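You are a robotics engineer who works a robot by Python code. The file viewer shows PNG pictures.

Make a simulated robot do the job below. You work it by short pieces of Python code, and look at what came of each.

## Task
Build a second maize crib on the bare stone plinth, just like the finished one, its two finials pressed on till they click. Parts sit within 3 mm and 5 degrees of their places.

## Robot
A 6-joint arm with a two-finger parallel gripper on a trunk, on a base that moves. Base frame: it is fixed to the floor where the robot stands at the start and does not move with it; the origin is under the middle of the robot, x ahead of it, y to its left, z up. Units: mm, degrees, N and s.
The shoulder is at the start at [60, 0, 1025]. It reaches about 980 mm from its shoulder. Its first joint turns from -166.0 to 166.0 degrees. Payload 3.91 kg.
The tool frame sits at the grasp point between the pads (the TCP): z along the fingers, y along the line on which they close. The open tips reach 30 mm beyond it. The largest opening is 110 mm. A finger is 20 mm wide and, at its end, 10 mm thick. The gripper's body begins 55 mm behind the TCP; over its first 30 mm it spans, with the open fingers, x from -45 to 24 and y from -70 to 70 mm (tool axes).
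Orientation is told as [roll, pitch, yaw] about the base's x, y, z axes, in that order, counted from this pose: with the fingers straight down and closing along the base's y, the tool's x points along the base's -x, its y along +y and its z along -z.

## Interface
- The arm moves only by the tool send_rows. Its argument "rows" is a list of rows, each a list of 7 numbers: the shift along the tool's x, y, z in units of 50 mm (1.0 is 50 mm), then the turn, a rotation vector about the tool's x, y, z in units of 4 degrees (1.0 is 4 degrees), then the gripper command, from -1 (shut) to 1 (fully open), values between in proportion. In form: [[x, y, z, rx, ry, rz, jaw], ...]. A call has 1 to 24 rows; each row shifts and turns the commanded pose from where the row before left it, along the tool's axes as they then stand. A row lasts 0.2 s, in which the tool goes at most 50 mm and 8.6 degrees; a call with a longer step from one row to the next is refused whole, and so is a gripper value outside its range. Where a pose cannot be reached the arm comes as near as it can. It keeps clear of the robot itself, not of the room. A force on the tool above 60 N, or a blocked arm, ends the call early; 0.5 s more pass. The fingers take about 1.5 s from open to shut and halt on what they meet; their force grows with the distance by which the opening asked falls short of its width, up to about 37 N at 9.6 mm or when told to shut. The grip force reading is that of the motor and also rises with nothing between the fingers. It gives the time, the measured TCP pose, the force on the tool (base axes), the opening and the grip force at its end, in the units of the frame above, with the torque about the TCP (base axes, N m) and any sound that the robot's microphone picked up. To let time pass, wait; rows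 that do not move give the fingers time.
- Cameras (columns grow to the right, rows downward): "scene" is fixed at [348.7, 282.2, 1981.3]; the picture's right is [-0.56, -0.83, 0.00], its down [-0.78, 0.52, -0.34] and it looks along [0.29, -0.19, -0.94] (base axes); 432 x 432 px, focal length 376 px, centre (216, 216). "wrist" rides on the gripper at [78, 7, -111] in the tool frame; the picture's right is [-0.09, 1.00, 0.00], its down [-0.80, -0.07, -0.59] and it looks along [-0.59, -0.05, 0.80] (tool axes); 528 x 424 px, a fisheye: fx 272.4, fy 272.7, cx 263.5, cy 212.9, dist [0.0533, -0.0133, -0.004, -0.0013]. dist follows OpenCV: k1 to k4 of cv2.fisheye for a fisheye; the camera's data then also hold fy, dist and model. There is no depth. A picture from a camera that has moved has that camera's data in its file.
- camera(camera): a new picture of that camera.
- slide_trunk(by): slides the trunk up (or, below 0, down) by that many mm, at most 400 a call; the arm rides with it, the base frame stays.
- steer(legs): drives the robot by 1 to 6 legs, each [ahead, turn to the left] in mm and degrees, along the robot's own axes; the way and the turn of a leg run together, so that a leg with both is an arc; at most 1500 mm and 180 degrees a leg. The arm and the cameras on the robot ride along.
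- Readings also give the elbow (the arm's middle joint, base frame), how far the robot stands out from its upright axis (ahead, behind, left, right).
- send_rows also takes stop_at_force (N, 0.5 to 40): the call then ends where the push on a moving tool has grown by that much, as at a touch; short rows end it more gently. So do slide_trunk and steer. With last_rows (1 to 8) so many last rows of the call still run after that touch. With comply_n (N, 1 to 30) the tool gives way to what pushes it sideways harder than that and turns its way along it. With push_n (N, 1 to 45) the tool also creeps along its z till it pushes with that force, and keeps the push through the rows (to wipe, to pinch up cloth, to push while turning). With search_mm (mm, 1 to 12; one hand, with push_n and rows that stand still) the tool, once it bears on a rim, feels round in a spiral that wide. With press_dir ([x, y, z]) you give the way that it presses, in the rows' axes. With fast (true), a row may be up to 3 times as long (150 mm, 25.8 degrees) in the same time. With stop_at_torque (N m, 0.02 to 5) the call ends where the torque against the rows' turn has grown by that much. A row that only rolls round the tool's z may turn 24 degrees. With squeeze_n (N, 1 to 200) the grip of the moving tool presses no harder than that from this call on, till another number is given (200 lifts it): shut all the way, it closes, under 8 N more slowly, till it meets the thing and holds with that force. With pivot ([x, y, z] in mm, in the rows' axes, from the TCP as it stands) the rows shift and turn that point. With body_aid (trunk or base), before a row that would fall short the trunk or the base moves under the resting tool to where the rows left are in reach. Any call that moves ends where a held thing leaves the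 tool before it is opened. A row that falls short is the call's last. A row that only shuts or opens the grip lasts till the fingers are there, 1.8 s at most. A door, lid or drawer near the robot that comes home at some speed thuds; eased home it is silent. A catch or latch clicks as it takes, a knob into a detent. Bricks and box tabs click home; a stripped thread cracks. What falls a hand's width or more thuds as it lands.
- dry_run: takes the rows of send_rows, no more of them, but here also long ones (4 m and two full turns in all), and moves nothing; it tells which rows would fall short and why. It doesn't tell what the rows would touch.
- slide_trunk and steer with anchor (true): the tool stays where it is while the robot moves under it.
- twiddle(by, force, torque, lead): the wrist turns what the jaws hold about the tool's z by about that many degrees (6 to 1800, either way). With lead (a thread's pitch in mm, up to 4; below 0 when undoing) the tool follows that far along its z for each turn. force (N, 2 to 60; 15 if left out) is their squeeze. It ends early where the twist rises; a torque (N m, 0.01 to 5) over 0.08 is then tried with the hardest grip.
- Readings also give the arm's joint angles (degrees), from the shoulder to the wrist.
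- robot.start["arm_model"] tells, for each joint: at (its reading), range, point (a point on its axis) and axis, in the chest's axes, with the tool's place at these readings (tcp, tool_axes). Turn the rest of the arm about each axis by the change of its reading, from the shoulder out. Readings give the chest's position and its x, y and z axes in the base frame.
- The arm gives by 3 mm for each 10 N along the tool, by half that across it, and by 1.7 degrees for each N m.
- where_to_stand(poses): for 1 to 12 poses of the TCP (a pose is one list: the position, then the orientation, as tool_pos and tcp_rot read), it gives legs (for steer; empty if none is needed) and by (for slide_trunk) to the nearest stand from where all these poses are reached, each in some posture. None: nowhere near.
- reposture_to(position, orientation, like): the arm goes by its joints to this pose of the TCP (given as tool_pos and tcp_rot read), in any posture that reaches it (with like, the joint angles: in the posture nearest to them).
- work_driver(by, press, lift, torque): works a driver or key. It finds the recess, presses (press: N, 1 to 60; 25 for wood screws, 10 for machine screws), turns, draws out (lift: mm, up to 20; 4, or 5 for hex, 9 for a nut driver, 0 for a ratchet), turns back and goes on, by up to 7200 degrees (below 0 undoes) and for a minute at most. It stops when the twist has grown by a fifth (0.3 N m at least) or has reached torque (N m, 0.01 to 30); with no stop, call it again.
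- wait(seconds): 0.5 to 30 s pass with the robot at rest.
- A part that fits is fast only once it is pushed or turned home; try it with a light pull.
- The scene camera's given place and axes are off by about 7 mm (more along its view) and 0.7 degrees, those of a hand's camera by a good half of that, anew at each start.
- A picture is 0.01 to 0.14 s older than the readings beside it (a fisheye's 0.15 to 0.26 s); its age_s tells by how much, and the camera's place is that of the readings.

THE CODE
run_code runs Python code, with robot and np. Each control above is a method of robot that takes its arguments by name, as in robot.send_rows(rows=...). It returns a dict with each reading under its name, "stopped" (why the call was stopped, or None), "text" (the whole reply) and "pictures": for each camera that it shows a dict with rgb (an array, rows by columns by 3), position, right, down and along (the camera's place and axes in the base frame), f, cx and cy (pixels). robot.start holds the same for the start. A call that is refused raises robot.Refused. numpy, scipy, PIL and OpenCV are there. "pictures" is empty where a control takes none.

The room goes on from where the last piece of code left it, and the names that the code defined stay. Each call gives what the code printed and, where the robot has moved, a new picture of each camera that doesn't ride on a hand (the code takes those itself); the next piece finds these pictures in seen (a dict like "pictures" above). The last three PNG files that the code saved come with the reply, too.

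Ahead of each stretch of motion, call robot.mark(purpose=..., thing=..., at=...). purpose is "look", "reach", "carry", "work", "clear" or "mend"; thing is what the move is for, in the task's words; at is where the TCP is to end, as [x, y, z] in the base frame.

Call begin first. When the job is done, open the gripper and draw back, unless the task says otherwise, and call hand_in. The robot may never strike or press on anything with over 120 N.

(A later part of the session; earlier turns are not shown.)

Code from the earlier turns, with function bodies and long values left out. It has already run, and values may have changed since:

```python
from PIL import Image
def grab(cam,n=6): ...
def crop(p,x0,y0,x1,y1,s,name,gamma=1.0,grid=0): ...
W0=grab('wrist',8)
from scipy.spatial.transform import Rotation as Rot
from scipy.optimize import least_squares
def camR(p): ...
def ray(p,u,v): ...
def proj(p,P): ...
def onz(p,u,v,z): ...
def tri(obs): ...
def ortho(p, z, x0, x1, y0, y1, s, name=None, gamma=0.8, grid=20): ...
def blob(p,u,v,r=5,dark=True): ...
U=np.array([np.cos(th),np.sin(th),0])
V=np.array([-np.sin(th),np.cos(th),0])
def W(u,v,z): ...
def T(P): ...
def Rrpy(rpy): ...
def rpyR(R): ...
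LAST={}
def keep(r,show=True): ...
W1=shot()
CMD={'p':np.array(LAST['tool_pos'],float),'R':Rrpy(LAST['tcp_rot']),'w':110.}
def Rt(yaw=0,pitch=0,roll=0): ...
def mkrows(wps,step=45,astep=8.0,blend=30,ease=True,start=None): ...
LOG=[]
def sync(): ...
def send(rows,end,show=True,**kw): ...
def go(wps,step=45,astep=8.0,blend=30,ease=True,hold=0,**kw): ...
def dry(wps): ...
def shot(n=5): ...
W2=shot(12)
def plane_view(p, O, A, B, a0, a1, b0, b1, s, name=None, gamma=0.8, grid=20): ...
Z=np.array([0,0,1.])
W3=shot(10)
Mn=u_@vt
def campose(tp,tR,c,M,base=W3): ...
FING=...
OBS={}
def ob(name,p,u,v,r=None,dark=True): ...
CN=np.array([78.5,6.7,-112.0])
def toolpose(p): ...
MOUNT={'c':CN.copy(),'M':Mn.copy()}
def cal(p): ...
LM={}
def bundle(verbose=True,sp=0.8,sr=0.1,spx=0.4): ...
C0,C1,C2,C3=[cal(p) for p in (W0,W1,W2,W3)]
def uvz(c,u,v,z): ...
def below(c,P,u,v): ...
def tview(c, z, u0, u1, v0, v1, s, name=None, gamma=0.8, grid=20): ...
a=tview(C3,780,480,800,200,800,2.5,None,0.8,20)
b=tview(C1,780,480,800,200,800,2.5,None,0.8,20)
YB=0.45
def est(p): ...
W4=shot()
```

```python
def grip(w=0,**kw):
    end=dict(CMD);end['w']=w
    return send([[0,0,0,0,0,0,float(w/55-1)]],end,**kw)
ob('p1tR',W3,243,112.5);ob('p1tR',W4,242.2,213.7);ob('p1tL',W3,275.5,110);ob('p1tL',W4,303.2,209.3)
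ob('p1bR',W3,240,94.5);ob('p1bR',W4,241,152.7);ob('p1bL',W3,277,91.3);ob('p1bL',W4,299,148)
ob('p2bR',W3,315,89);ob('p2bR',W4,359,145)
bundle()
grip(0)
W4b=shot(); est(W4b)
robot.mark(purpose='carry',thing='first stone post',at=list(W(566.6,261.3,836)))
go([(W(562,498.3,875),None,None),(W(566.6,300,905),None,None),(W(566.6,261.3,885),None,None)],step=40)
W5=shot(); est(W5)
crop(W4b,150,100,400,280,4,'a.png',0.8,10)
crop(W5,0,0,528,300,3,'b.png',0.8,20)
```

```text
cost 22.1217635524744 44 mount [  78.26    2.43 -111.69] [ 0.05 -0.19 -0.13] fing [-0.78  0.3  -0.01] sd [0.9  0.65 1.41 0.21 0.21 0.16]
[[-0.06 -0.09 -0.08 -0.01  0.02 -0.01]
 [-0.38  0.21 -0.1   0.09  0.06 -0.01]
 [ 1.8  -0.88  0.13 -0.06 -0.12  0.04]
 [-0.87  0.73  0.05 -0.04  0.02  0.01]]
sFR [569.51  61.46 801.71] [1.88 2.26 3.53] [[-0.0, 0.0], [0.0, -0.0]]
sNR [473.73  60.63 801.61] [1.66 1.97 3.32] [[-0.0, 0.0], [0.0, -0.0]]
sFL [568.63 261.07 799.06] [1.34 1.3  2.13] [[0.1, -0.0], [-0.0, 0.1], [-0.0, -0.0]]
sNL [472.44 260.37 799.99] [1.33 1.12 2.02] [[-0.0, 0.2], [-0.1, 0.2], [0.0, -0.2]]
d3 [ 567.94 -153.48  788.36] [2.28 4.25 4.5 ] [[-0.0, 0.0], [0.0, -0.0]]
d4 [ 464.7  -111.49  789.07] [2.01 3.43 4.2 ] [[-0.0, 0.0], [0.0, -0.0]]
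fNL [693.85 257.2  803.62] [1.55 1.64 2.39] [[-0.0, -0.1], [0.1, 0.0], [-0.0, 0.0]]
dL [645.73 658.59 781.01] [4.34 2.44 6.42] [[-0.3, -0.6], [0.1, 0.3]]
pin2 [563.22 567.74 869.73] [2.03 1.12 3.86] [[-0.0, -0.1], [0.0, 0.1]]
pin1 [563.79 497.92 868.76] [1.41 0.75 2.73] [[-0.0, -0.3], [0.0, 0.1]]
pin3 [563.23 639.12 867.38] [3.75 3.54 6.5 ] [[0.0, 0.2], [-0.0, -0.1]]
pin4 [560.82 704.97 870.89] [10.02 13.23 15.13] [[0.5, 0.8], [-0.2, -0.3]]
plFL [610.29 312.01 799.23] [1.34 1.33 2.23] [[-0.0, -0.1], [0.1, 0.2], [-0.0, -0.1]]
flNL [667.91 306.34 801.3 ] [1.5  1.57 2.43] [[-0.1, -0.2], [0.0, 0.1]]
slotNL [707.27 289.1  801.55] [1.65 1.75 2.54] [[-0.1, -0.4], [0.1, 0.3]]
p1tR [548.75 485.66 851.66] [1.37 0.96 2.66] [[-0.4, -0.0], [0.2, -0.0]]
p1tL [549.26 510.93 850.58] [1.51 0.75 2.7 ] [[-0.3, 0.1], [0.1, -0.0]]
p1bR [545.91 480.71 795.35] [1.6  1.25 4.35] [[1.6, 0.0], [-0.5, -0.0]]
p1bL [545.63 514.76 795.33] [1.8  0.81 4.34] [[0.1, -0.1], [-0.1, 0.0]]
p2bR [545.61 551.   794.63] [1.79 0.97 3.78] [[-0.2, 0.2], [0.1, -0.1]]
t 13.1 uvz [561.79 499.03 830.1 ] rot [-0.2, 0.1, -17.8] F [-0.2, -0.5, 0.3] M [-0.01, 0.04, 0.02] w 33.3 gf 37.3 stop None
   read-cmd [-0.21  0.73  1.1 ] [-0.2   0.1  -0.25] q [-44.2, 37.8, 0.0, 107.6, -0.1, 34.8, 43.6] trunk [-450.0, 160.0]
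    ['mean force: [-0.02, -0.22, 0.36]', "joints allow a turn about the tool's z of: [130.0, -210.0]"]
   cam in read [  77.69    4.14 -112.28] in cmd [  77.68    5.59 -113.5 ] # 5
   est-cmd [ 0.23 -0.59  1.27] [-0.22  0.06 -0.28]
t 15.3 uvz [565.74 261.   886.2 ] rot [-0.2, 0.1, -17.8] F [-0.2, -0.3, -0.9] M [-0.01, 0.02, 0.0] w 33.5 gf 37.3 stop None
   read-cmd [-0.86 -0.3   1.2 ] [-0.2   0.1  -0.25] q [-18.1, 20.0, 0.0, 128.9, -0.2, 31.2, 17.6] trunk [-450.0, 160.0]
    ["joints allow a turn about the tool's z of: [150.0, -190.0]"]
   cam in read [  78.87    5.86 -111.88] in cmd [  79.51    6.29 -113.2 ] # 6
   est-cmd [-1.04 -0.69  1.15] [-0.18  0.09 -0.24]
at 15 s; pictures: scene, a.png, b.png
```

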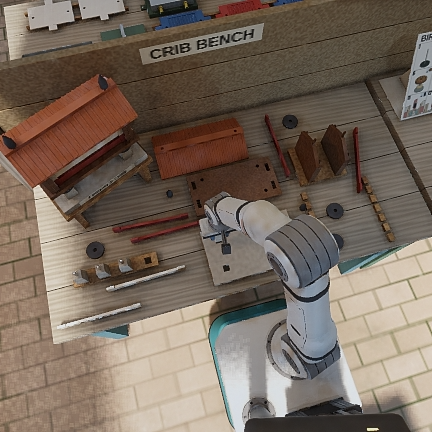

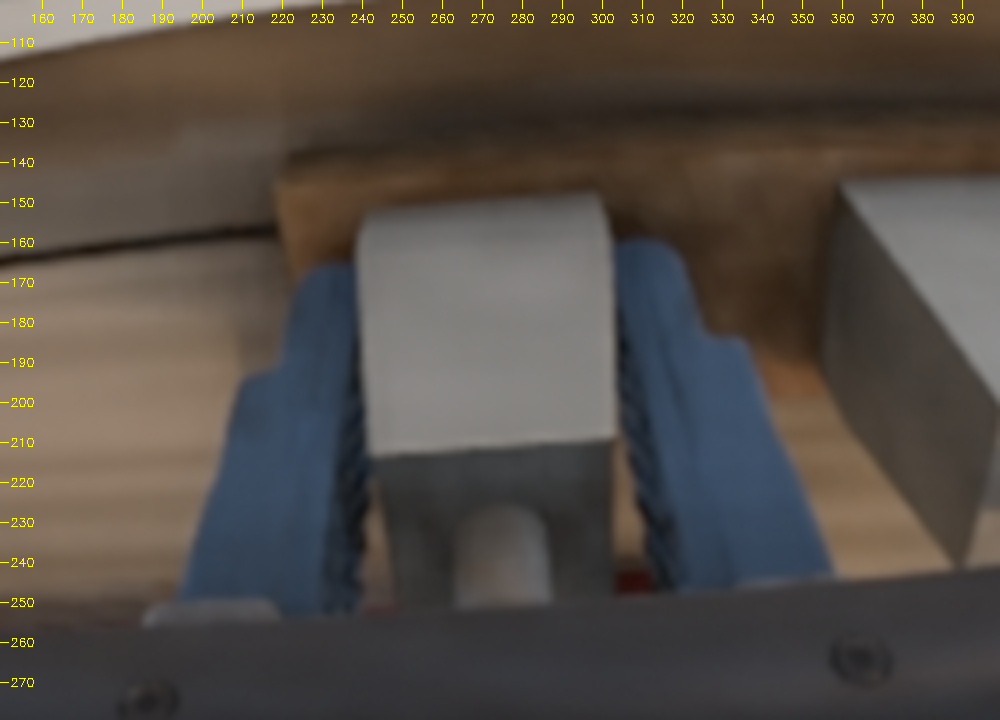

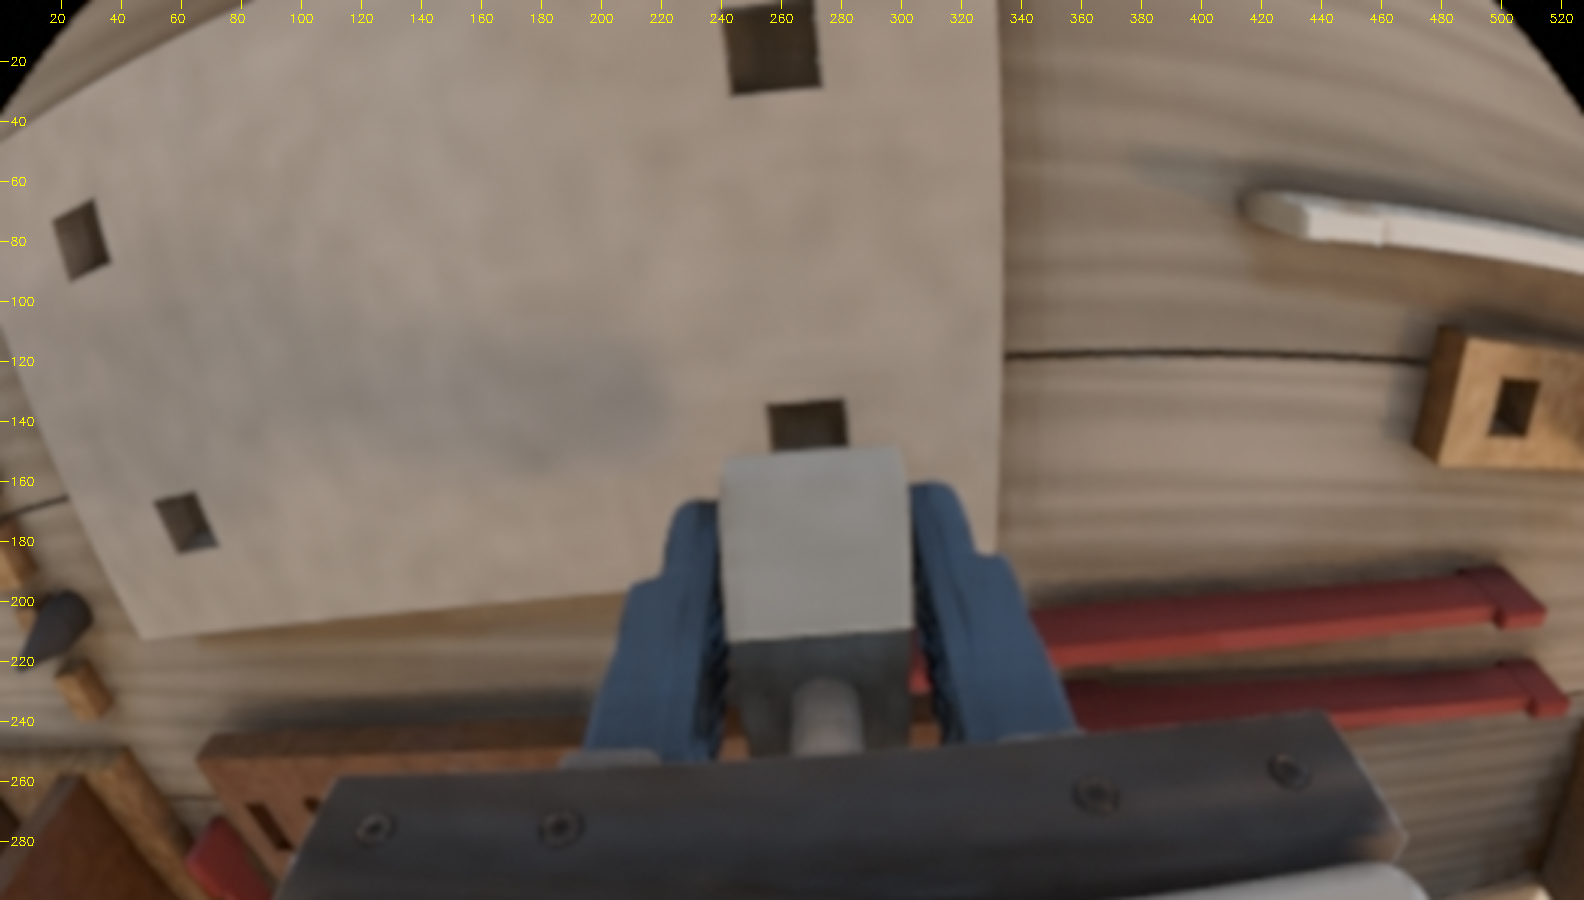

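```python
from scipy.ndimage import map_coordinates,gaussian_filter1d
def samp(c,P,ch=None):
    uv=proj(c,P); g=c['rgb'].mean(2) if ch is None else c['rgb']@np.array(ch,float)
    return map_coordinates(g,[uv[...,1],uv[...,0]],order=3,mode='nearest')
def edge(c,P,n,t,half=4,along=5,sign=0,ch=None,sig=0.3):
    # edge offset along n (mm) near P, averaged along t
    a=np.arange(-half,half+1e-6,0.1);b=np.linspace(-along,along,15)
    g=samp(c,P+a[:,None,None]*n+b[None,:,None]*t,ch).mean(1)
    d=gaussian_filter1d(g,sig*10,order=1); d=np.abs(d) if sign==0 else d*sign
    i=np.argmax(d); lo=i;hi=i
    while lo>0 and d[lo-1]>0.6*d[i]: lo-=1
    while hi<len(d)-1 and d[hi+1]>0.6*d[i]: hi+=1
    w=d[lo:hi+1]-0.6*d[i]; return (a[lo:hi+1]*w).sum()/w.sum()
def rect(c,P,su,sv,sign=1,which='nfrl',yaw=0.45,half=4):
    a=np.radians(yaw);Ua=U*np.cos(a)+V*np.sin(a);Va=np.cross(Z,Ua);P=np.array(P,float)
    for it in range(2):
        e={}
        for k,n,t,s,l in (('n',-Ua,Va,su,sv),('f',Ua,Va,su,sv),('r',-Va,Ua,sv,su),('l',Va,Ua,sv,su)):
            if k in which:
                Q=P+n*s/2
                if k in 'rl' and 'f' not in which: Q=Q-Ua*su*0.25; l=l*0.5
                e[k]=edge(c,Q,n,t,half,l*0.25,sign)
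        du=np.mean([x for x in ([e['f']] if 'f' in e else [])+([-e['n']] if 'n' in e else [])]); dv=np.mean([x for x in ([e['l']] if 'l' in e else [])+([-e['r']] if 'r' in e else [])])
        P=P+Ua*du+Va*dv
    return P,(su+e.get('f',0)+e.get('n',0),sv+e.get('l',0)+e.get('r',0))
def reob(name,p,P):
    OBS[name]=[o for o in OBS.get(name,[]) if o[0] is not p]; ob(name,p,*proj(cal(p),P))
for nm,vs in (('sFR',[W0,W1,W5]),('sNR',[W0,W1,W5]),('sFL',[W0,W1,W3]),('sNL',[W0,W1,W3,W5])):
    for p in vs:
        P0=LM[nm].copy();P0[2]=800
        P,sz=rect(cal(p),P0,19,19,half=5); print(nm,T(P),np.array(sz)); reob(nm,p,P)
P0=LM['sFL'].copy();P0[2]=800
P,sz=rect(cal(W5),P0,19,19,which='nrl');print(T(P),sz); reob('sFL',W5,P)
bundle()
C5=cal(W5);C4=cal(W4b)
for z in (791,793,795): print(T(rect(C5,W(562,498,z),19,19,half=5)[0]))
print('tool at grasp',T(C4['tp']),'now',T(C5['tp']))
crop(W5,0,170,200,300,7,'a.png',0.6,10)
```

```text
sFR [570.77  60.38 800.  ] [18.97 19.1 ]
sFR [570.03  60.11 800.  ] [19.34 19.31]
sFR [570.34  57.8  800.  ] [20.19 19.96]
sNR [474.56  59.55 800.  ] [19.25 19.65]
sNR [473.8   59.33 800.  ] [19.41 19.46]
sNR [473.88  56.78 800.  ] [20.28 20.1 ]
sFL [568.41 260.8  800.  ] [18.88 19.04]
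sFL [568.51 261.06 800.  ] [19.46 19.39]
sFL [568.6  261.55 800.  ] [19.78 19.68]
sNL [472.39 260.11 800.  ] [19.22 19.23]
sNL [472.24 260.46 800.  ] [19.73 19.53]
sNL [472.74 259.66 800.  ] [19.91 19.84]
sNL [472.31 258.5  800.  ] [20.13 20.19]
[567.74 259.26 800.  ] (np.float64(18.98341270101233), np.float64(19.90086211425648))
cost 23.59432323907286 52 mount [  78.11    2.83 -111.81] [ 0.11 -0.33 -0.13] fing [-0.78  0.31 -0.01] sd [0.85 0.55 1.4  0.18 0.17 0.15]
[[-0.19 -0.14 -0.07 -0.03  0.04  0.  ]
 [-0.41 -0.15  0.02  0.07  0.06 -0.01]
 [ 0.23  0.55  0.13  0.02 -0.01 -0.04]
 [ 1.83 -0.89 -0.14 -0.06 -0.11  0.05]
 [-0.99  0.58  0.06 -0.04  0.02  0.01]]
sFR [569.28  59.77 801.78] [1.27 1.64 2.31] [[-0.0, 0.0], [0.0, 0.0], [-0.0, -0.0]]
sNR [473.43  59.01 801.88] [1.22 1.37 2.17] [[-0.1, 0.1], [-0.0, 0.1], [0.0, -0.1]]
sFL [568.52 259.81 798.55] [1.06 0.88 1.93] [[0.1, -0.2], [-0.1, -0.1], [-0.0, -0.1], [0.0, 0.2]]
sNL [472.21 259.26 799.92] [1.   0.8  1.85] [[0.1, 0.1], [-0.2, 0.2], [0.0, -0.1], [0.0, -0.1]]
d3 [ 567.24 -154.86  789.01] [1.8  3.87 4.11] [[-0.0, 0.0], [0.0, -0.0]]
d4 [ 463.97 -112.69  789.74] [1.59 3.09 3.81] [[-0.0, 0.0], [0.0, -0.0]]
fNL [694.13 255.98 802.76] [1.33 1.31 2.2 ] [[-0.0, -0.1], [0.1, 0.1], [-0.0, 0.0]]
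dL [647.28 659.81 777.47] [4.03 2.37 5.84] [[-0.2, -0.5], [0.1, 0.3]]
pin2 [563.96 568.3  867.41] [1.88 1.09 3.48] [[-0.0, -0.1], [0.0, 0.1]]
pin1 [564.24 497.79 867.16] [1.31 0.68 2.49] [[-0.0, -0.3], [0.0, 0.1]]
pin3 [564.48 641.22 863.69] [3.47 3.34 5.92] [[0.1, 0.2], [-0.0, -0.1]]
pin4 [563.3  711.64 863.76] [10.09 13.41 15.18] [[0.6, 1.0], [-0.2, -0.4]]
plFL [610.42 310.99 798.28] [1.13 1.05 2.06] [[0.0, -0.1], [0.1, 0.1], [-0.0, -0.0]]
flNL [668.21 305.26 800.31] [1.3  1.3  2.27] [[-0.0, -0.2], [0.0, 0.1]]
slotNL [707.66 287.93 800.56] [1.44 1.46 2.36] [[-0.1, -0.4], [0.1, 0.3]]
p1tR [548.51 485.67 852.01] [1.27 0.91 2.62] [[-0.4, -0.0], [0.2, 0.0]]
p1tL [549.03 510.85 850.91] [1.41 0.72 2.65] [[-0.3, 0.1], [0.1, -0.0]]
p1bR [545.58 480.64 795.93] [1.44 1.18 4.23] [[1.6, 0.0], [-0.5, -0.0]]
p1bL [545.32 514.57 795.91] [1.65 0.75 4.23] [[0.1, -0.1], [-0.1, 0.0]]
p2bR [545.35 550.68 795.14] [1.67 0.91 3.7 ] [[-0.2, 0.2], [0.1, -0.1]]
[563.81 494.73 791.  ]
[563.06 492.51 793.  ]
[562.3  490.33 795.  ]
tool at grasp [562.23 497.71 830.27] now [565.6  261.2  886.27]
at 15 s; pictures: a.png
```

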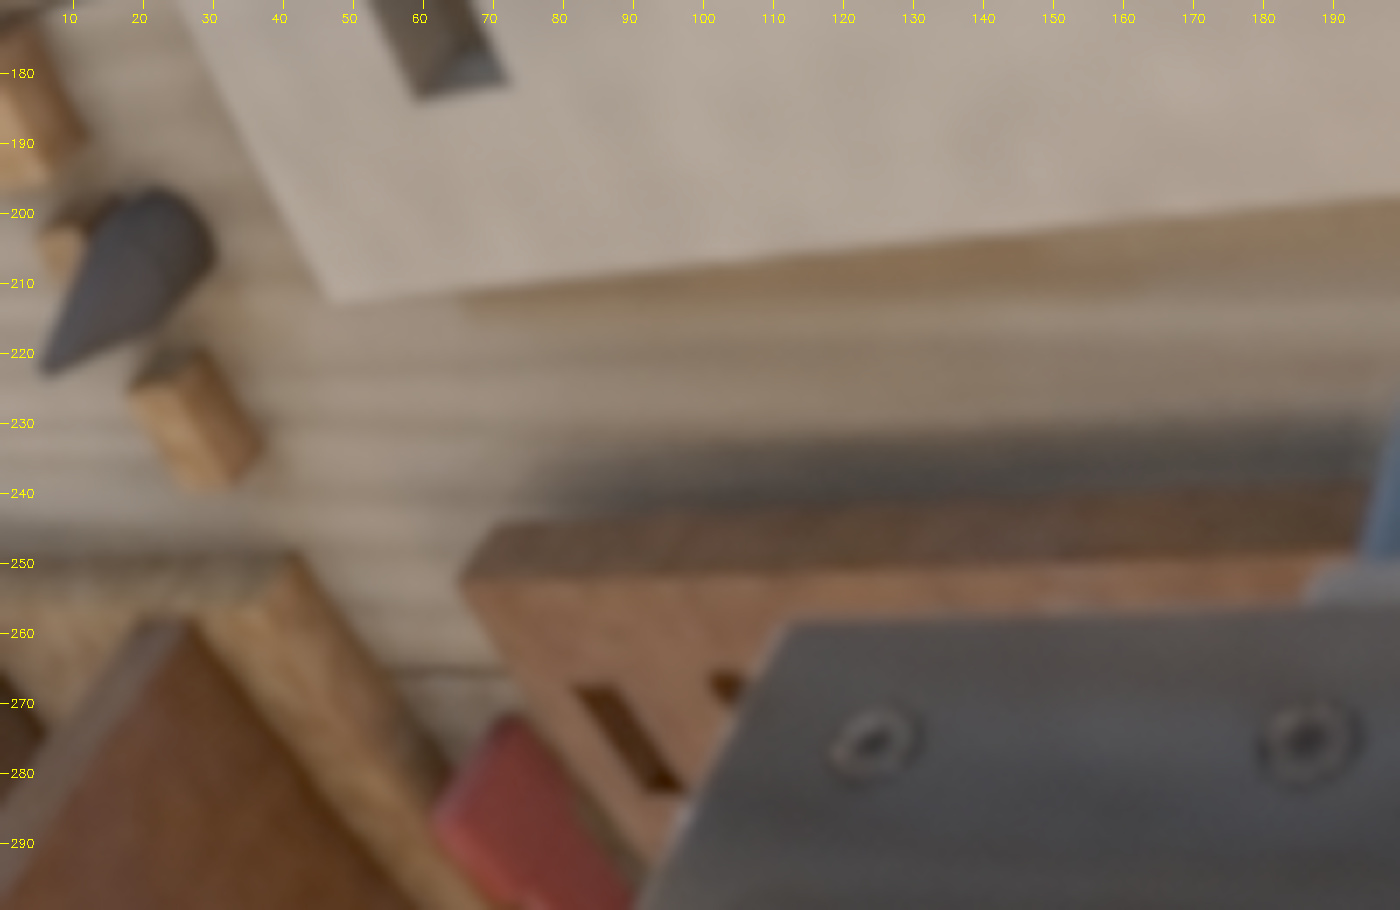

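```python
SAMEZ=[['sFR','sNR','sFL','sNL','plFL'],['pin1','pin2','pin3','pin4'],['d3','d4','dL'],['fNL','flNL','slotNL','flNR','slotNR'],['p1tR','p1tL'],['p1bR','p1bL','p2bR']]
ob('flNR',W1,133,177.3);ob('flNR',W5,65,252.3)
EXTRA=[]
def bundle(verbose=True,sp=0.8,sr=0.1,spx=0.3,show=None):
    views=[]
    names=[k for k in OBS if len(OBS[k])>1]
    for k in names:
        for p,_,_ in OBS[k]:
            if not any(p is v for v in views): views.append(p)
    base=[toolpose(v) for v in views]
    X0=[LM[k] if k in LM else tri([(cal(p),u,v) for p,u,v in OBS[k]])[0] for k in names]
    nv=len(views); idx={k:[next(i for i,v in enumerate(views) if v is p) for p,_,_ in OBS[k]] for k in names}
    per=[[(j,u,v,(0.6 if k[:2] in('p1','p2','pi','fl','pl') else spx)) for j,k in enumerate(names) for i2,(p,u,v) in zip(idx[k],OBS[k]) if i2==i] for i in range(nv)]
    per=[np.array(a) for a in per]
    def unpack(x):
        c=CN+x[:3];M=Mn@Rot.from_rotvec(np.radians(x[3:6])).as_matrix()
        d=x[9:9+6*nv].reshape(-1,6);dR=Rot.from_rotvec(np.radians(d[:,3:])).as_matrix()
        return c,M,[(base[i][0]+d[i,:3],dR[i]@base[i][1]) for i in range(nv)],x[9+6*nv:].reshape(-1,3)
    FP=np.array([f[0] for f in FING],float);FU=np.array([f[1] for f in FING])
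    def res(x):
        c,M,ps,X=unpack(x); r=[x[:3]/3,x[3:6]/0.4,x[6:9]/[1.5,0.7,0.7]]
        r.append((x[9:9+6*nv].reshape(-1,6)/[sp,sp,sp,sr,sr,sr]).ravel())
        for i in range(nv):
            a=per[i]; r.append(((proj(campose(*ps[i],c,M),X[a[:,0].astype(int)])-a[:,1:3])/a[:,3:4]).ravel())
        q=campose(np.zeros(3),np.eye(3),c,M)
        r.append(((proj(q,FP+np.sign(FP)*x[6:9])-FU)/0.7).ravel())
        for g in SAMEZ:
            zz=np.array([X[names.index(k),2] for k in g if k in names])
            if len(zz)>1: r.append((zz-zz.mean())/0.15)
        D=dict(zip(names,X))
        for f in EXTRA: r.append(np.atleast_1d(f(D)))
        return np.concatenate(r)
    s=least_squares(res,np.r_[np.zeros(9+6*nv),np.ravel(X0)],loss='soft_l1',f_scale=2,max_nfev=40)
    c,M,ps,X=unpack(s.x); MOUNT.update(c=c,M=M)
    for v,pp in zip(views,ps): v['pose']=pp
    sd=np.sqrt(np.diag(np.linalg.inv(s.jac.T@s.jac)))
    for k,P in zip(names,X): LM[k]=P
    print('cost',round(s.cost,1),len(s.fun)-len(s.x),'mount',c,s.x[3:6],'fing',s.x[6:9],'sd',sd[:6])
    if verbose:
        for v in views:
            if 'cp' in v: print('  pose-cmd',T(v['pose'][0]-v['cp']),T(np.degrees(Rot.from_matrix(v['pose'][1]@v['cR'].T).as_rotvec())))
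        for j,k in enumerate(names):
            if show is None or k in show: print(k,T(X[j]),sd[9+6*nv+3*j:12+6*nv+3*j],np.round(max(np.abs(proj(cal(p),X[j])-[u,v]).max() for p,u,v in OBS[k]),1))
bundle()
C5=cal(W5);C4=cal(W4b)
for z in (789,791,793): print(T(rect(C5,W(562,498,z),19,19,half=5)[0]))
print('tool at grasp',T(cal(W4)['tp']),'now',T(C5['tp']))
```

```text
cost 27.4 74 mount [  78.43    2.11 -111.75] [ 0.02 -0.09 -0.03] fing [-0.77  0.33 -0.01] sd [0.83 0.44 1.4  0.16 0.14 0.14]
  pose-cmd [-0.76  0.57  0.82] [-0.06  0.11 -0.24]
  pose-cmd [ 0.49  0.18 -0.97] [-0.17 -0.26  0.19]
  pose-cmd [-0.69 -0.31  1.16] [-0.23 -0.01 -0.28]
sFR [570.16  60.12 799.65] [1.19 1.27 1.74] 0.0
sNR [474.02  59.25 799.65] [1.16 1.19 1.74] 0.1
sFL [568.21 260.86 799.62] [1.03 0.75 1.74] 0.2
sNL [472.45 260.07 799.68] [0.97 0.73 1.74] 0.3
d3 [ 569.02 -156.23  784.88] [1.63 2.76 2.51] 0.0
d4 [ 465.31 -114.57  784.88] [1.5  2.34 2.51] 0.1
fNL [693.7  256.94 803.52] [1.24 1.02 1.93] 0.2
dL [644.21 656.64 784.87] [2.15 1.47 2.51] 0.4
pin2 [563.23 567.68 869.65] [1.5  0.99 2.38] 0.2
pin1 [563.36 497.6  869.65] [1.31 0.76 2.38] 0.2
pin3 [562.52 637.69 869.65] [1.73 1.5  2.38] 0.4
pin4 [561.45 706.85 869.65] [2.01 2.13 2.38] 1.2
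plFL [609.92 311.95 799.65] [1.2  0.95 1.74] 0.1
flNL [666.61 306.94 803.49] [1.32 1.14 1.93] 0.3
slotNL [705.96 289.62 803.48] [1.3  1.03 1.93] 0.5
p1tR [548.83 485.39 851.7 ] [1.34 0.97 2.79] 0.3
p1tL [548.76 510.57 851.69] [1.47 0.73 2.79] 0.4
p1bR [545.93 480.56 795.68] [1.42 1.2  4.19] 1.6
p1bL [545.7  514.63 795.68] [1.63 0.78 4.19] 0.1
p2bR [545.5  550.67 795.68] [1.85 1.02 4.18] 0.3
flNR [667.83   7.67 803.52] [1.59 2.14 1.93] 0.7
[564.8  499.11 789.  ]
[564.06 496.86 791.  ]
[563.32 494.6  793.  ]
tool at grasp [561.31 497.99 830.16] now [565.84 261.87 885.82]
at 15 s; pictures: none, as the robot has not moved
```

```python
go([(W(566.5,261.4,860),None,None)],step=25)
r=go([(W(566.5,261.4,835),None,None)],step=5,ease=False,stop_at_force=5)
W6=shot(); est(W6)
crop(W6,150,100,400,280,5,'a.png',0.8,10)
```

```text
t 16.1 uvz [565.42 261.   860.5 ] rot [-0.2, 0.1, -17.8] F [-0.2, 0.9, -1.4] M [0.01, 0.05, -0.04] w 33.5 gf 36.6 stop None
   read-cmd [-1.08 -0.4   0.5 ] [-0.2   0.1  -0.25] q [-18.2, 23.4, 0.0, 129.4, -0.3, 27.3, 17.7] trunk [-450.0, 160.0]
    ["joints allow a turn about the tool's z of: [150.0, -190.0]"]
t 17.9 uvz [567.09 263.64 837.5 ] rot [-0.2, 0.1, -17.8] F [0.1, 0.2, -1.8] M [0.01, -0.03, -0.02] w 33.5 gf 37.4 stop stopped in row 5: the force on the tool changed by as much as was asked; the commanded pose now lies on the row's line, as far along as the tool got
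   read-cmd [0.59 2.24 2.5 ] [-0.2   0.1  -0.25] q [-18.3, 26.5, 0.0, 129.6, -0.4, 24.0, 17.9] trunk [-450.0, 160.0]
    ["joints allow a turn about the tool's z of: [150.0, -190.0]", "stopped in row 5: the force on the tool changed by as much as was asked; the commanded pose now lies on the row's line, as far along as the tool got"]
   cam in read [  79.01    4.97 -113.18] in cmd [  79.01    4.97 -113.18] # 7
   est-cmd [-0.19 -0.86  0.64] [ 0.01 -0.07 -0.02]
at 18 s; pictures: scene, a.png
```

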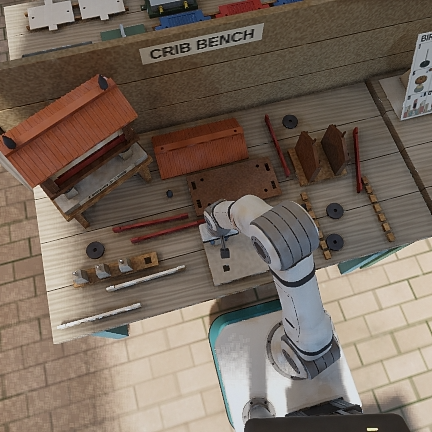

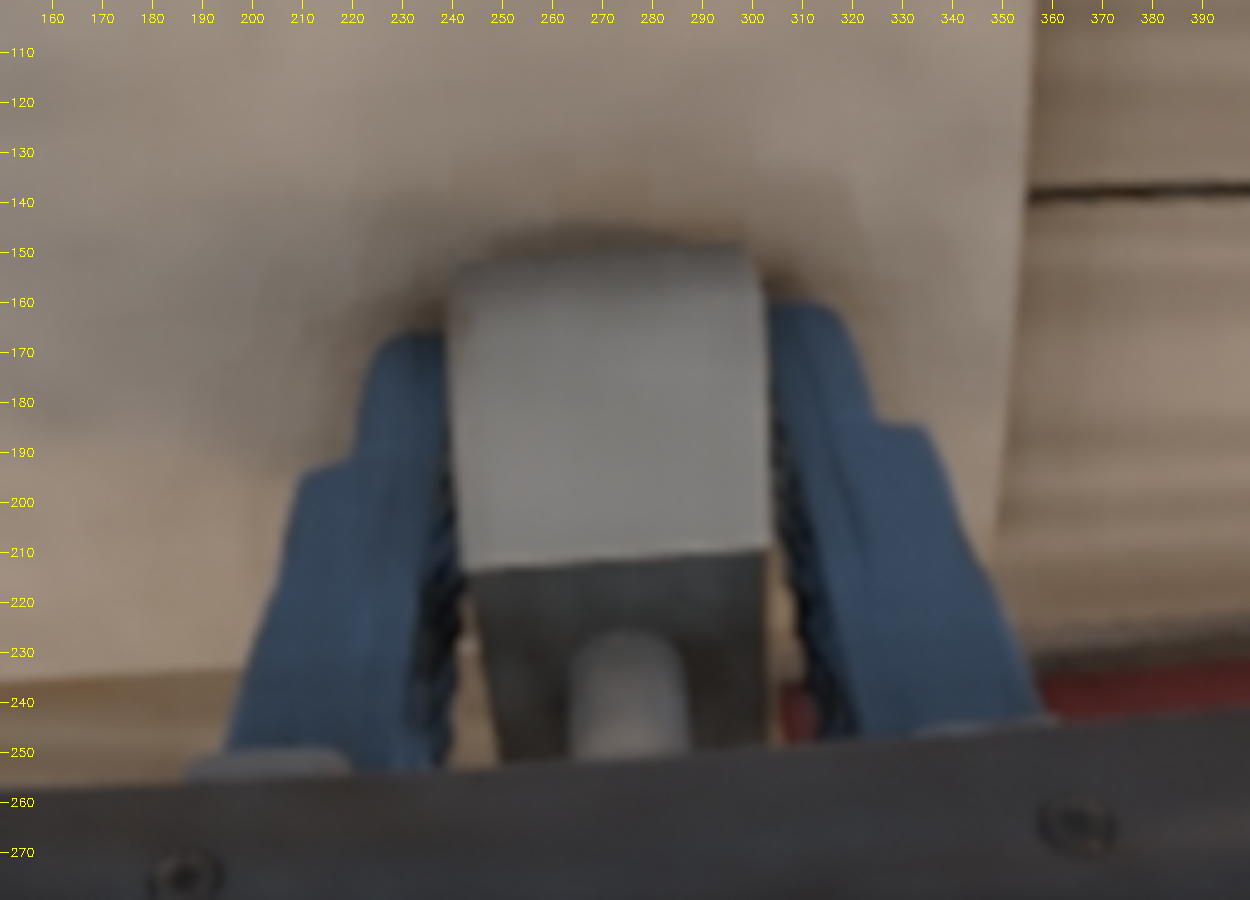

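```python
import re
def send(rows,end,show=True,**kw):
    p,R=CMD['p'].copy(),CMD['R'].copy(); poses=[(p,R)]
    for x in rows:
        p=p+R@np.array(x[:3])*50; R=R@Rot.from_rotvec(np.radians(np.array(x[3:6])*4)).as_matrix(); poses.append((p,R))
    for i in range(0,len(rows),24):
        r=robot.send_rows(rows=rows[i:i+24],**kw); keep(r,False)
        if r['stopped']: break
    CMD.update(end)
    if r['stopped']:
        m=re.search(r'row (\d+)',r['stopped'])
        if m and "on the row's line" in r['stopped']:
            k=i+int(m.group(1)); a,b=poses[k-1][0],poses[k][0]; d=(b-a)/max(np.linalg.norm(b-a),1e-9)
            CMD['p']=a+d*((np.array(r['tool_pos'])-a)@d); CMD['R']=poses[k][1]; CMD['w']=(rows[k-1][6]+1)*55
        else: sync()
    e=np.array(r['tool_pos'])-CMD['p']; er=np.degrees(Rot.from_matrix(Rrpy(r['tcp_rot'])@CMD['R'].T).as_rotvec())
    if show or r['stopped']:
        print('t',r['time_s'],'cmd',T(CMD['p']),'read-cmd',T(e),T(er),'F',T(r['force']),'M',T(r['moment']),'w',r['gripper_width'],'gf',r['grip_force'],'q',r['joint angles'],'trunk',r['trunk travel left (down, up)'][1])
        extra=[l for l in r['text'].split('\n') if l.split(':')[0] not in ('time_s','tool_pos','tcp_rot','force','moment','gripper_width','grip_force','joint angles','elbow','trunk travel left (down, up)','robot x, y, heading','stands out','chest position','chest axes') and not l.startswith('joints allow')]
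        if extra: print('   ',extra)
    return r
def shot(n=5):
    p=grab('wrist',n); p['tp']=np.array(LAST['tool_pos'],float); p['tR']=Rrpy(LAST['tcp_rot']); p['gw']=LAST['gripper_width']
    p['cp']=CMD['p'].copy();p['cR']=CMD['R'].copy(); LOG.append(p); est(p)
    return p
CMD['p']=W(566.5,261.4,837.8);CMD['R']=Rt(YB)
POST=[(562,498.3),(561.5,568.3),(561,638.3),(560.4,708.3)]
SOCK={'FL':(566.5,261.4),'NL':(470.5,260.65),'FR':(568.1,61.0),'NR':(472.1,60.25)}
def to_post(i,via=[]):
    c=T(CMD['p'])
    robot.mark(purpose='clear',thing='stone post',at=list(W(c[0],c[1],930)))
    grip(54,show=False)
    robot.mark(purpose='reach',thing='next stone post',at=list(W(*POST[i],829)))
    go([(W(c[0],c[1],935),None,None)]+via+[(W(*POST[i],935),None,None),(W(*POST[i],829),None,None)],blend=22)
    return shot()
P2=to_post(1)
crop(P2,150,100,400,280,4,'a.png',0.8,10)
```

```text
t 21.7 cmd [561.5 568.3 829. ] read-cmd [0.12 0.81 0.7 ] [-0.2   0.1  -0.25] F [0.06 0.13 0.1 ] M [ 0.01  0.   -0.01] w 54.3 gf 0.0 q [-49.4, 42.8, 0.0, 97.0, -0.1, 40.4, 48.8] trunk 160.0
   est-cmd [-0.33  0.83  0.11] [-0.26  0.08 -0.3 ]
at 22 s; pictures: scene, a.png
```

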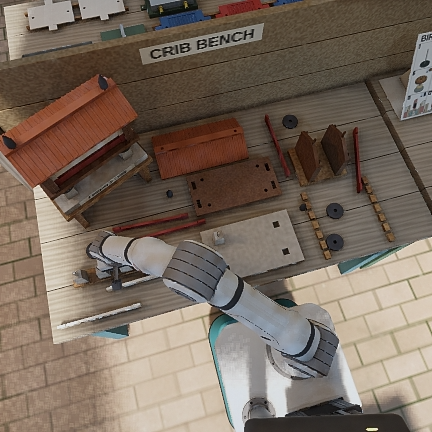

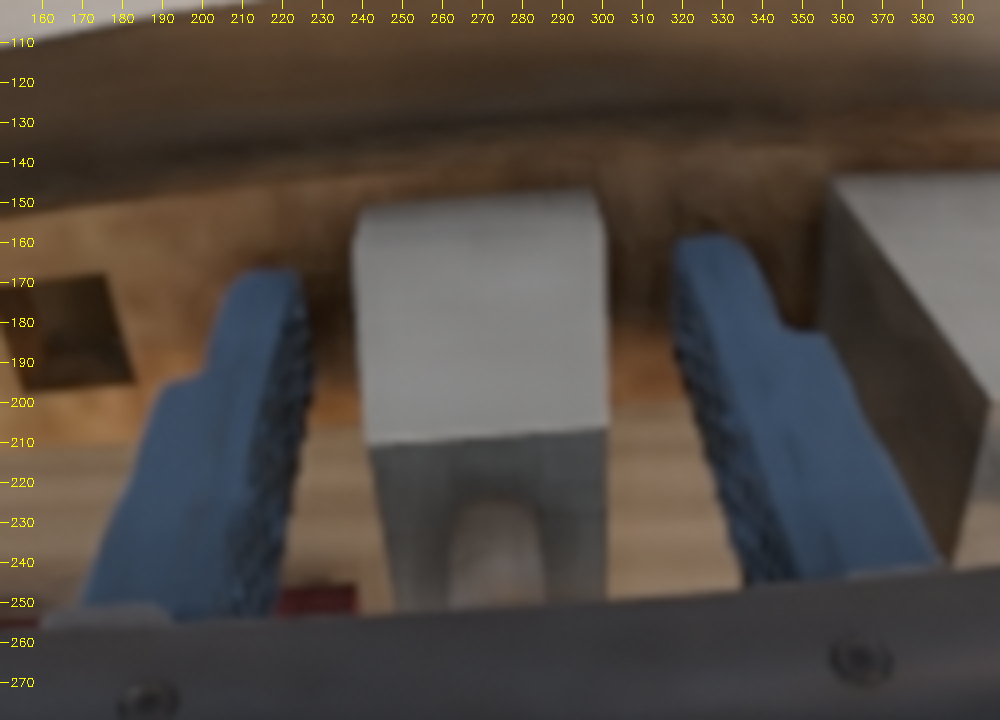

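```python
def carry_post(i,s,via):
    grip(0,show=False)
    robot.mark(purpose='carry',thing='stone post',at=list(W(*SOCK[s],838)))
    go([(W(*POST[i],890),None,None)]+via+[(W(*SOCK[s],868),None,None)],blend=25)
    return shot()
def chk_sock(p,s):
    c=cal(p); P0=LM['s'+s].copy()
    P,sz=rect(c,P0,20,20,which='nrl',half=3.5)
    d=T(P-c['tp']); print('socket rel tool',d,np.array(sz)); return d
print('ref',chk_sock(W5,'FL'), T(W5['cp']))
P2b=carry_post(1,'FR',[(W(564,330,955),None,None),(W(567,190,955),None,None),(W(*SOCK['FR'],915),None,None)])
chk_sock(P2b,'FR')
crop(P2b,0,0,528,300,3,'b.png',0.8,20)
```

```text
socket rel tool [  2.67  -1.05 -86.2 ] [20.   19.93]
ref [  2.67  -1.05 -86.2 ] [566.6 261.3 885. ]
t 26.5 cmd [568.1  61.  868. ] read-cmd [-0.46  0.94 -1.7 ] [-0.2   0.2  -0.35] F [ 0.48  0.15 -1.2 ] M [ 0.02  0.01 -0.01] w 33.5 gf 37.2 q [11.5, 21.5, 0.0, 130.9, -0.5, 27.7, -11.7] trunk 160.0
   est-cmd [-1.38 -0.02 -0.47] [-0.15  0.19 -0.25]
socket rel tool [  2.86   1.83 -67.88] [20.   19.65]
at 27 s; pictures: scene, b.png
```

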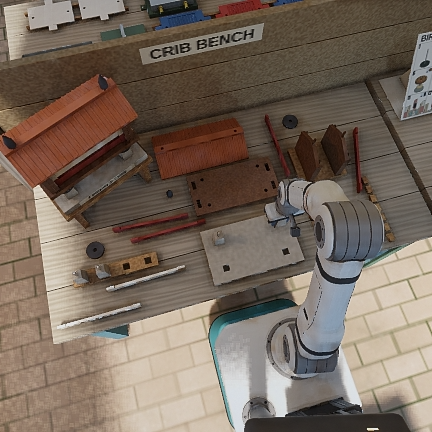

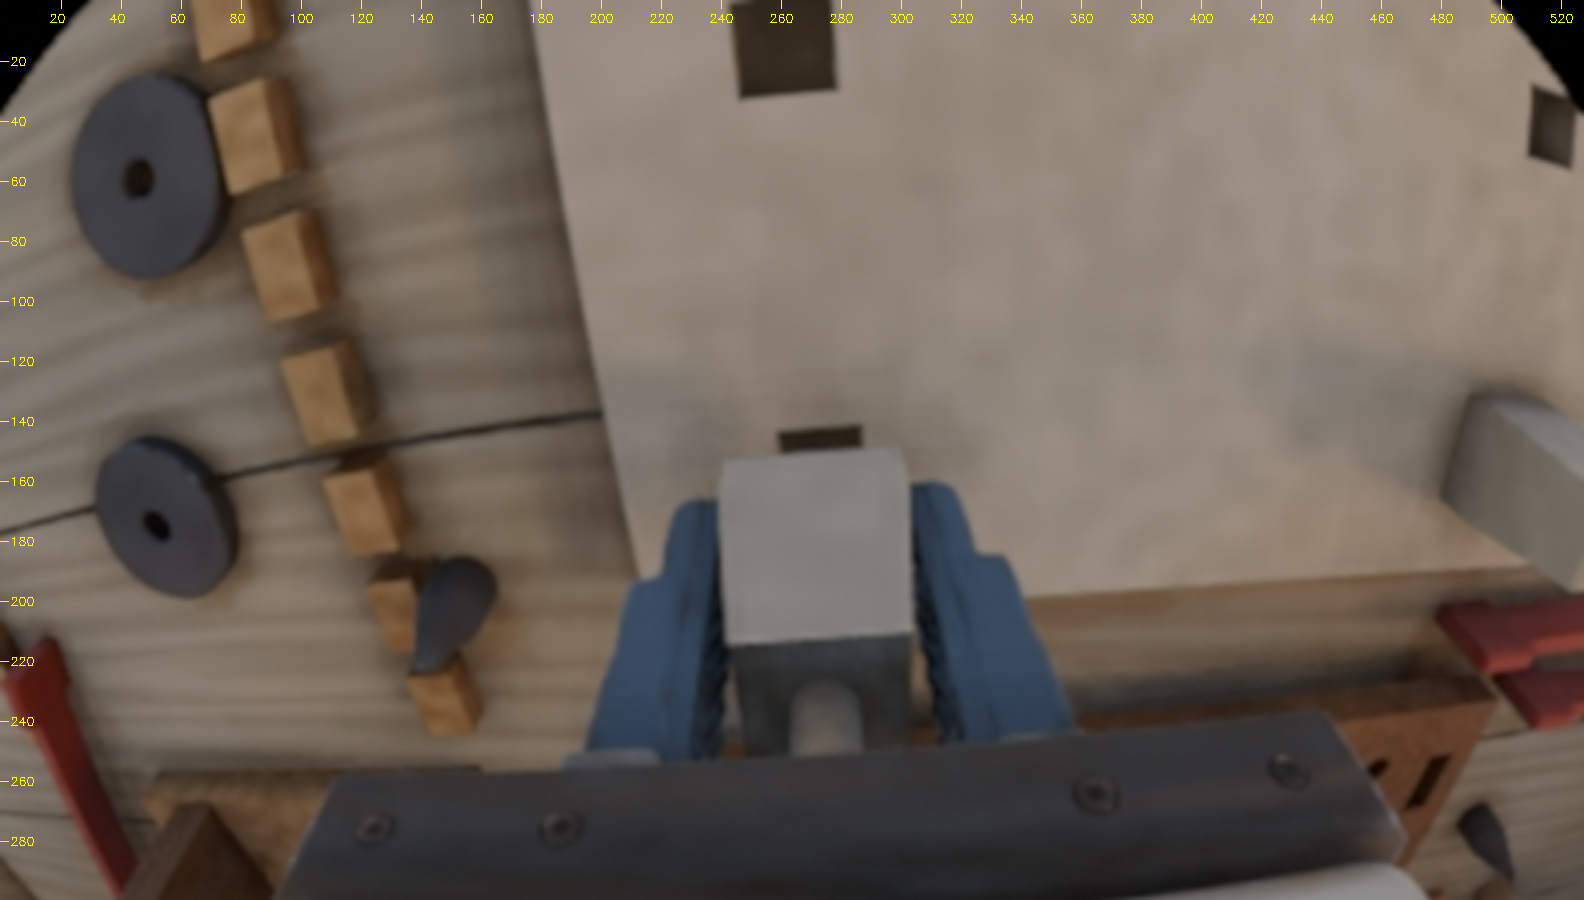

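```python
def seat_post(d,ref=(2.5,-0.2)):
    c=T(CMD['p']); u=c[0]+d[0]-ref[0]; v=c[1]+d[1]-ref[1]
    go([(W(u,v,858),None,None)],step=25,show=False)
    r=go([(W(u,v,834),None,None)],step=5,ease=False,stop_at_force=5)
    return r
r=seat_post(np.array([2.86,1.7]))
P2c=shot()
crop(P2c,150,100,400,280,4,'a.png',0.8,10)
```

```text
t 28.9 cmd [568.46  62.9  838.8 ] read-cmd [ 0.64 -0.91  0.  ] [-0.2   0.1  -0.35] F [-0.03  0.73 -1.6 ] M [0.   0.   0.01] w 33.5 gf 37.4 q [11.1, 25.9, 0.0, 131.2, -0.6, 23.0, -11.3] trunk 160.0
    ["stopped in row 5: the force on the tool changed by as much as was asked; the commanded pose now lies on the row's line, as far along as the tool got"]
   est-cmd [ 0.61 -1.01 -0.7 ] [-0.24  0.09 -0.26]
at 29 s; pictures: scene, a.png
```

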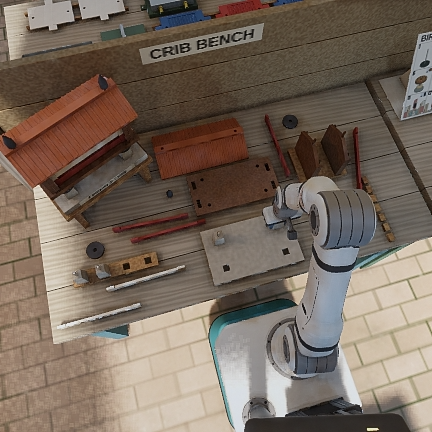

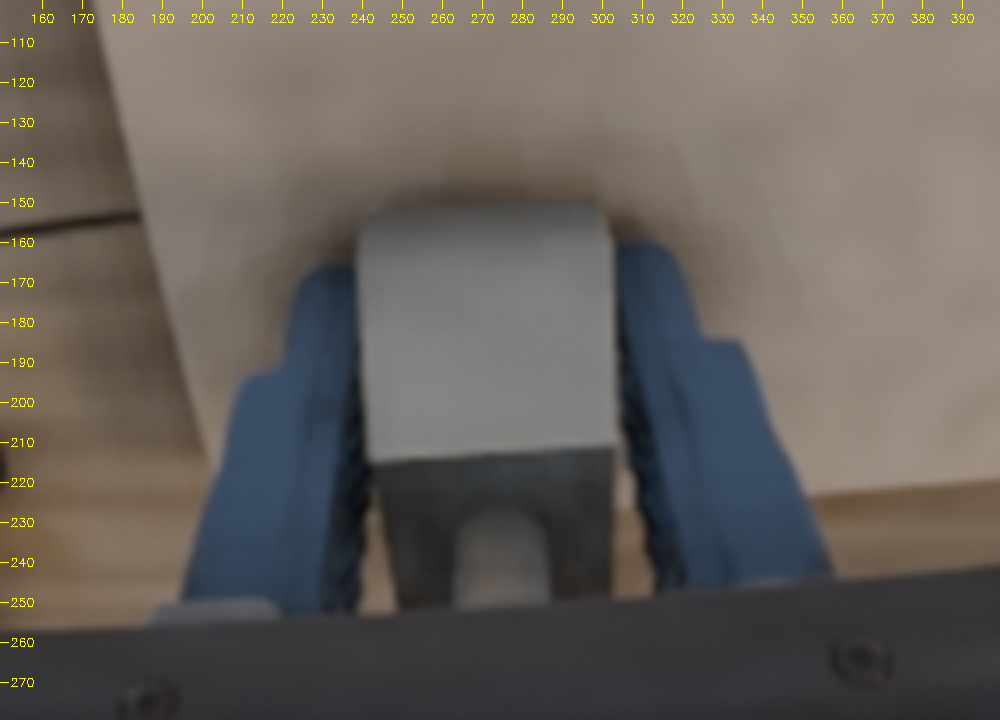

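```python
SOCK['NR']=(472.4,62.0)
dry([(W(*SOCK['NR'],950),None,None),(W(*SOCK['NR'],870),None,None),(W(*SOCK['NR'],834),None,None)])
def to_post(i,via=[]):
    c=T(CMD['p'])
    robot.mark(purpose='clear',thing='stone post',at=list(W(c[0],c[1],930)))
    grip(54,show=False)
    robot.mark(purpose='reach',thing='next stone post',at=list(W(*POST[i],829)))
    go([(W(c[0],c[1],938),None,None)]+via+[(W(*POST[i],935),None,None),(W(*POST[i],829),None,None)],blend=22,hold=1)
    return shot()
P3=to_post(2); print(P3['age_s'])
crop(P3,150,100,400,280,4,'a.png',0.8,10)
```

```text
every row is in reach
t 34.1 cmd [561.  638.3 829. ] read-cmd [ 0.66  2.53 -2.5 ] [-0.2   0.1  -0.35] F [-0.54  0.04 -0.4 ] M [ 0.05 -0.02  0.04] w 54.3 gf 0.2 q [-53.7, 48.9, 0.0, 84.4, 0.0, 46.9, 53.0] trunk 160.0
   est-cmd [ 0.25  1.01 -1.4 ] [-0.19  0.09 -0.3 ]
0.179
at 34 s; pictures: scene, a.png
```

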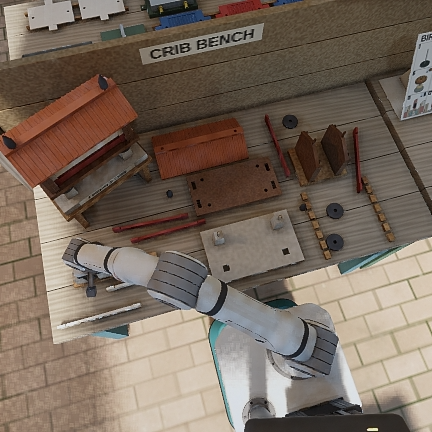

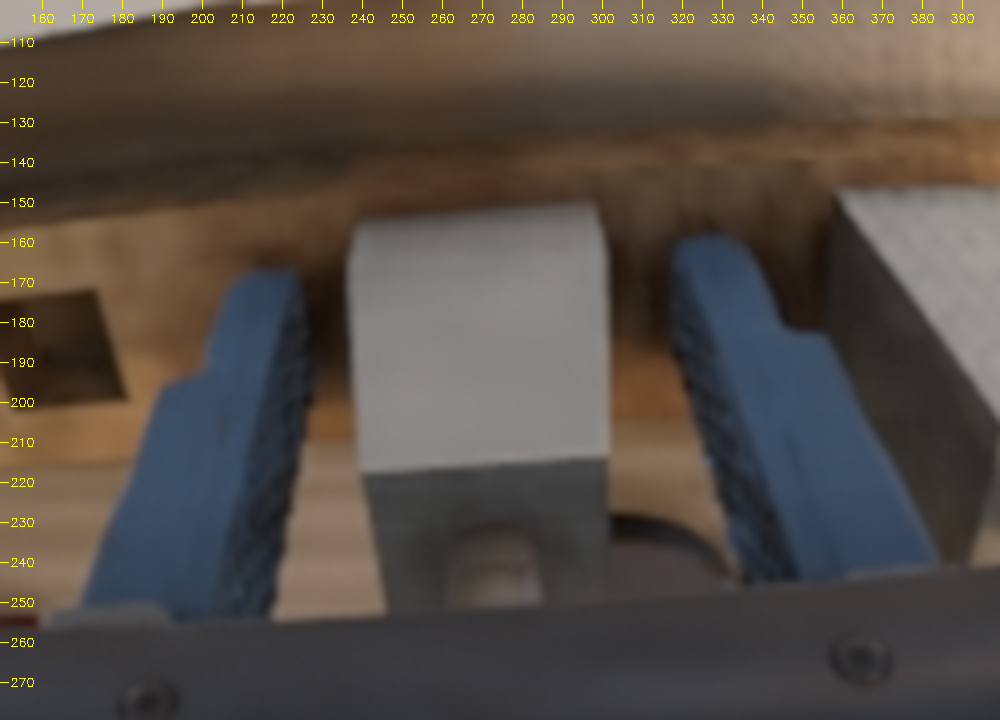

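```python
def carry_post(i,s,via):
    grip(0,show=False)
    robot.mark(purpose='carry',thing='stone post',at=list(W(*SOCK[s],838)))
    go([(W(*POST[i],890),None,None)]+via+[(W(*SOCK[s],872),None,None)],blend=25,hold=1)
    return shot()
def toolcam(p):
    q=campose(np.zeros(3),np.eye(3),MOUNT['c'],MOUNT['M']); q['rgb']=p['rgb']; return q
def post_in_hand(p):
    q=toolcam(p); X,Y=np.eye(3)[:2]; P=np.array([11.,0,-21.5])
    x=P[0]+edge(q,P,X,Y,4,8)
    l=12.6+edge(q,np.array([x+1.5,12.6,-21.5]),Y,X,2.5,1,-1); r=-12.6+edge(q,np.array([x+1.5,-12.6,-21.5]),Y,X,2.5,1,1)
    return np.array([x,(l+r)/2,l-r])
P3b=carry_post(2,'NR',[(W(500,480,905),None,None),(W(476,200,905),None,None),(W(*SOCK['NR'],900),None,None)])
d=chk_sock(P3b,'NR')
for p in (W5,W6,P2b,P2c,P3b): print(post_in_hand(p))
crop(P3b,0,0,528,300,3,'b.png',0.8,20)
```

```text
t 39.2 cmd [472.4  62.  872. ] read-cmd [-0.45  0.61 -1.5 ] [ 0.1   0.   -0.15] F [ 0.13 -0.06 -1.9 ] M [ 0.01 -0.02 -0.01] w 33.4 gf 37.1 q [15.3, 12.7, 0.0, 146.1, 0.0, 21.2, -16.0] trunk 160.0
   est-cmd [-1.   -0.29 -1.45] [ 0.07 -0.01 -0.17]
socket rel tool [  3.74   0.12 -70.9 ] [20.02 20.27]
[12.58 -0.03 25.51]
[12.53  0.07 25.61]
[11.93  0.01 25.96]
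[11.79  0.05 26.06]
[10.43  0.18 26.74]
at 39 s; pictures: scene, b.png
```

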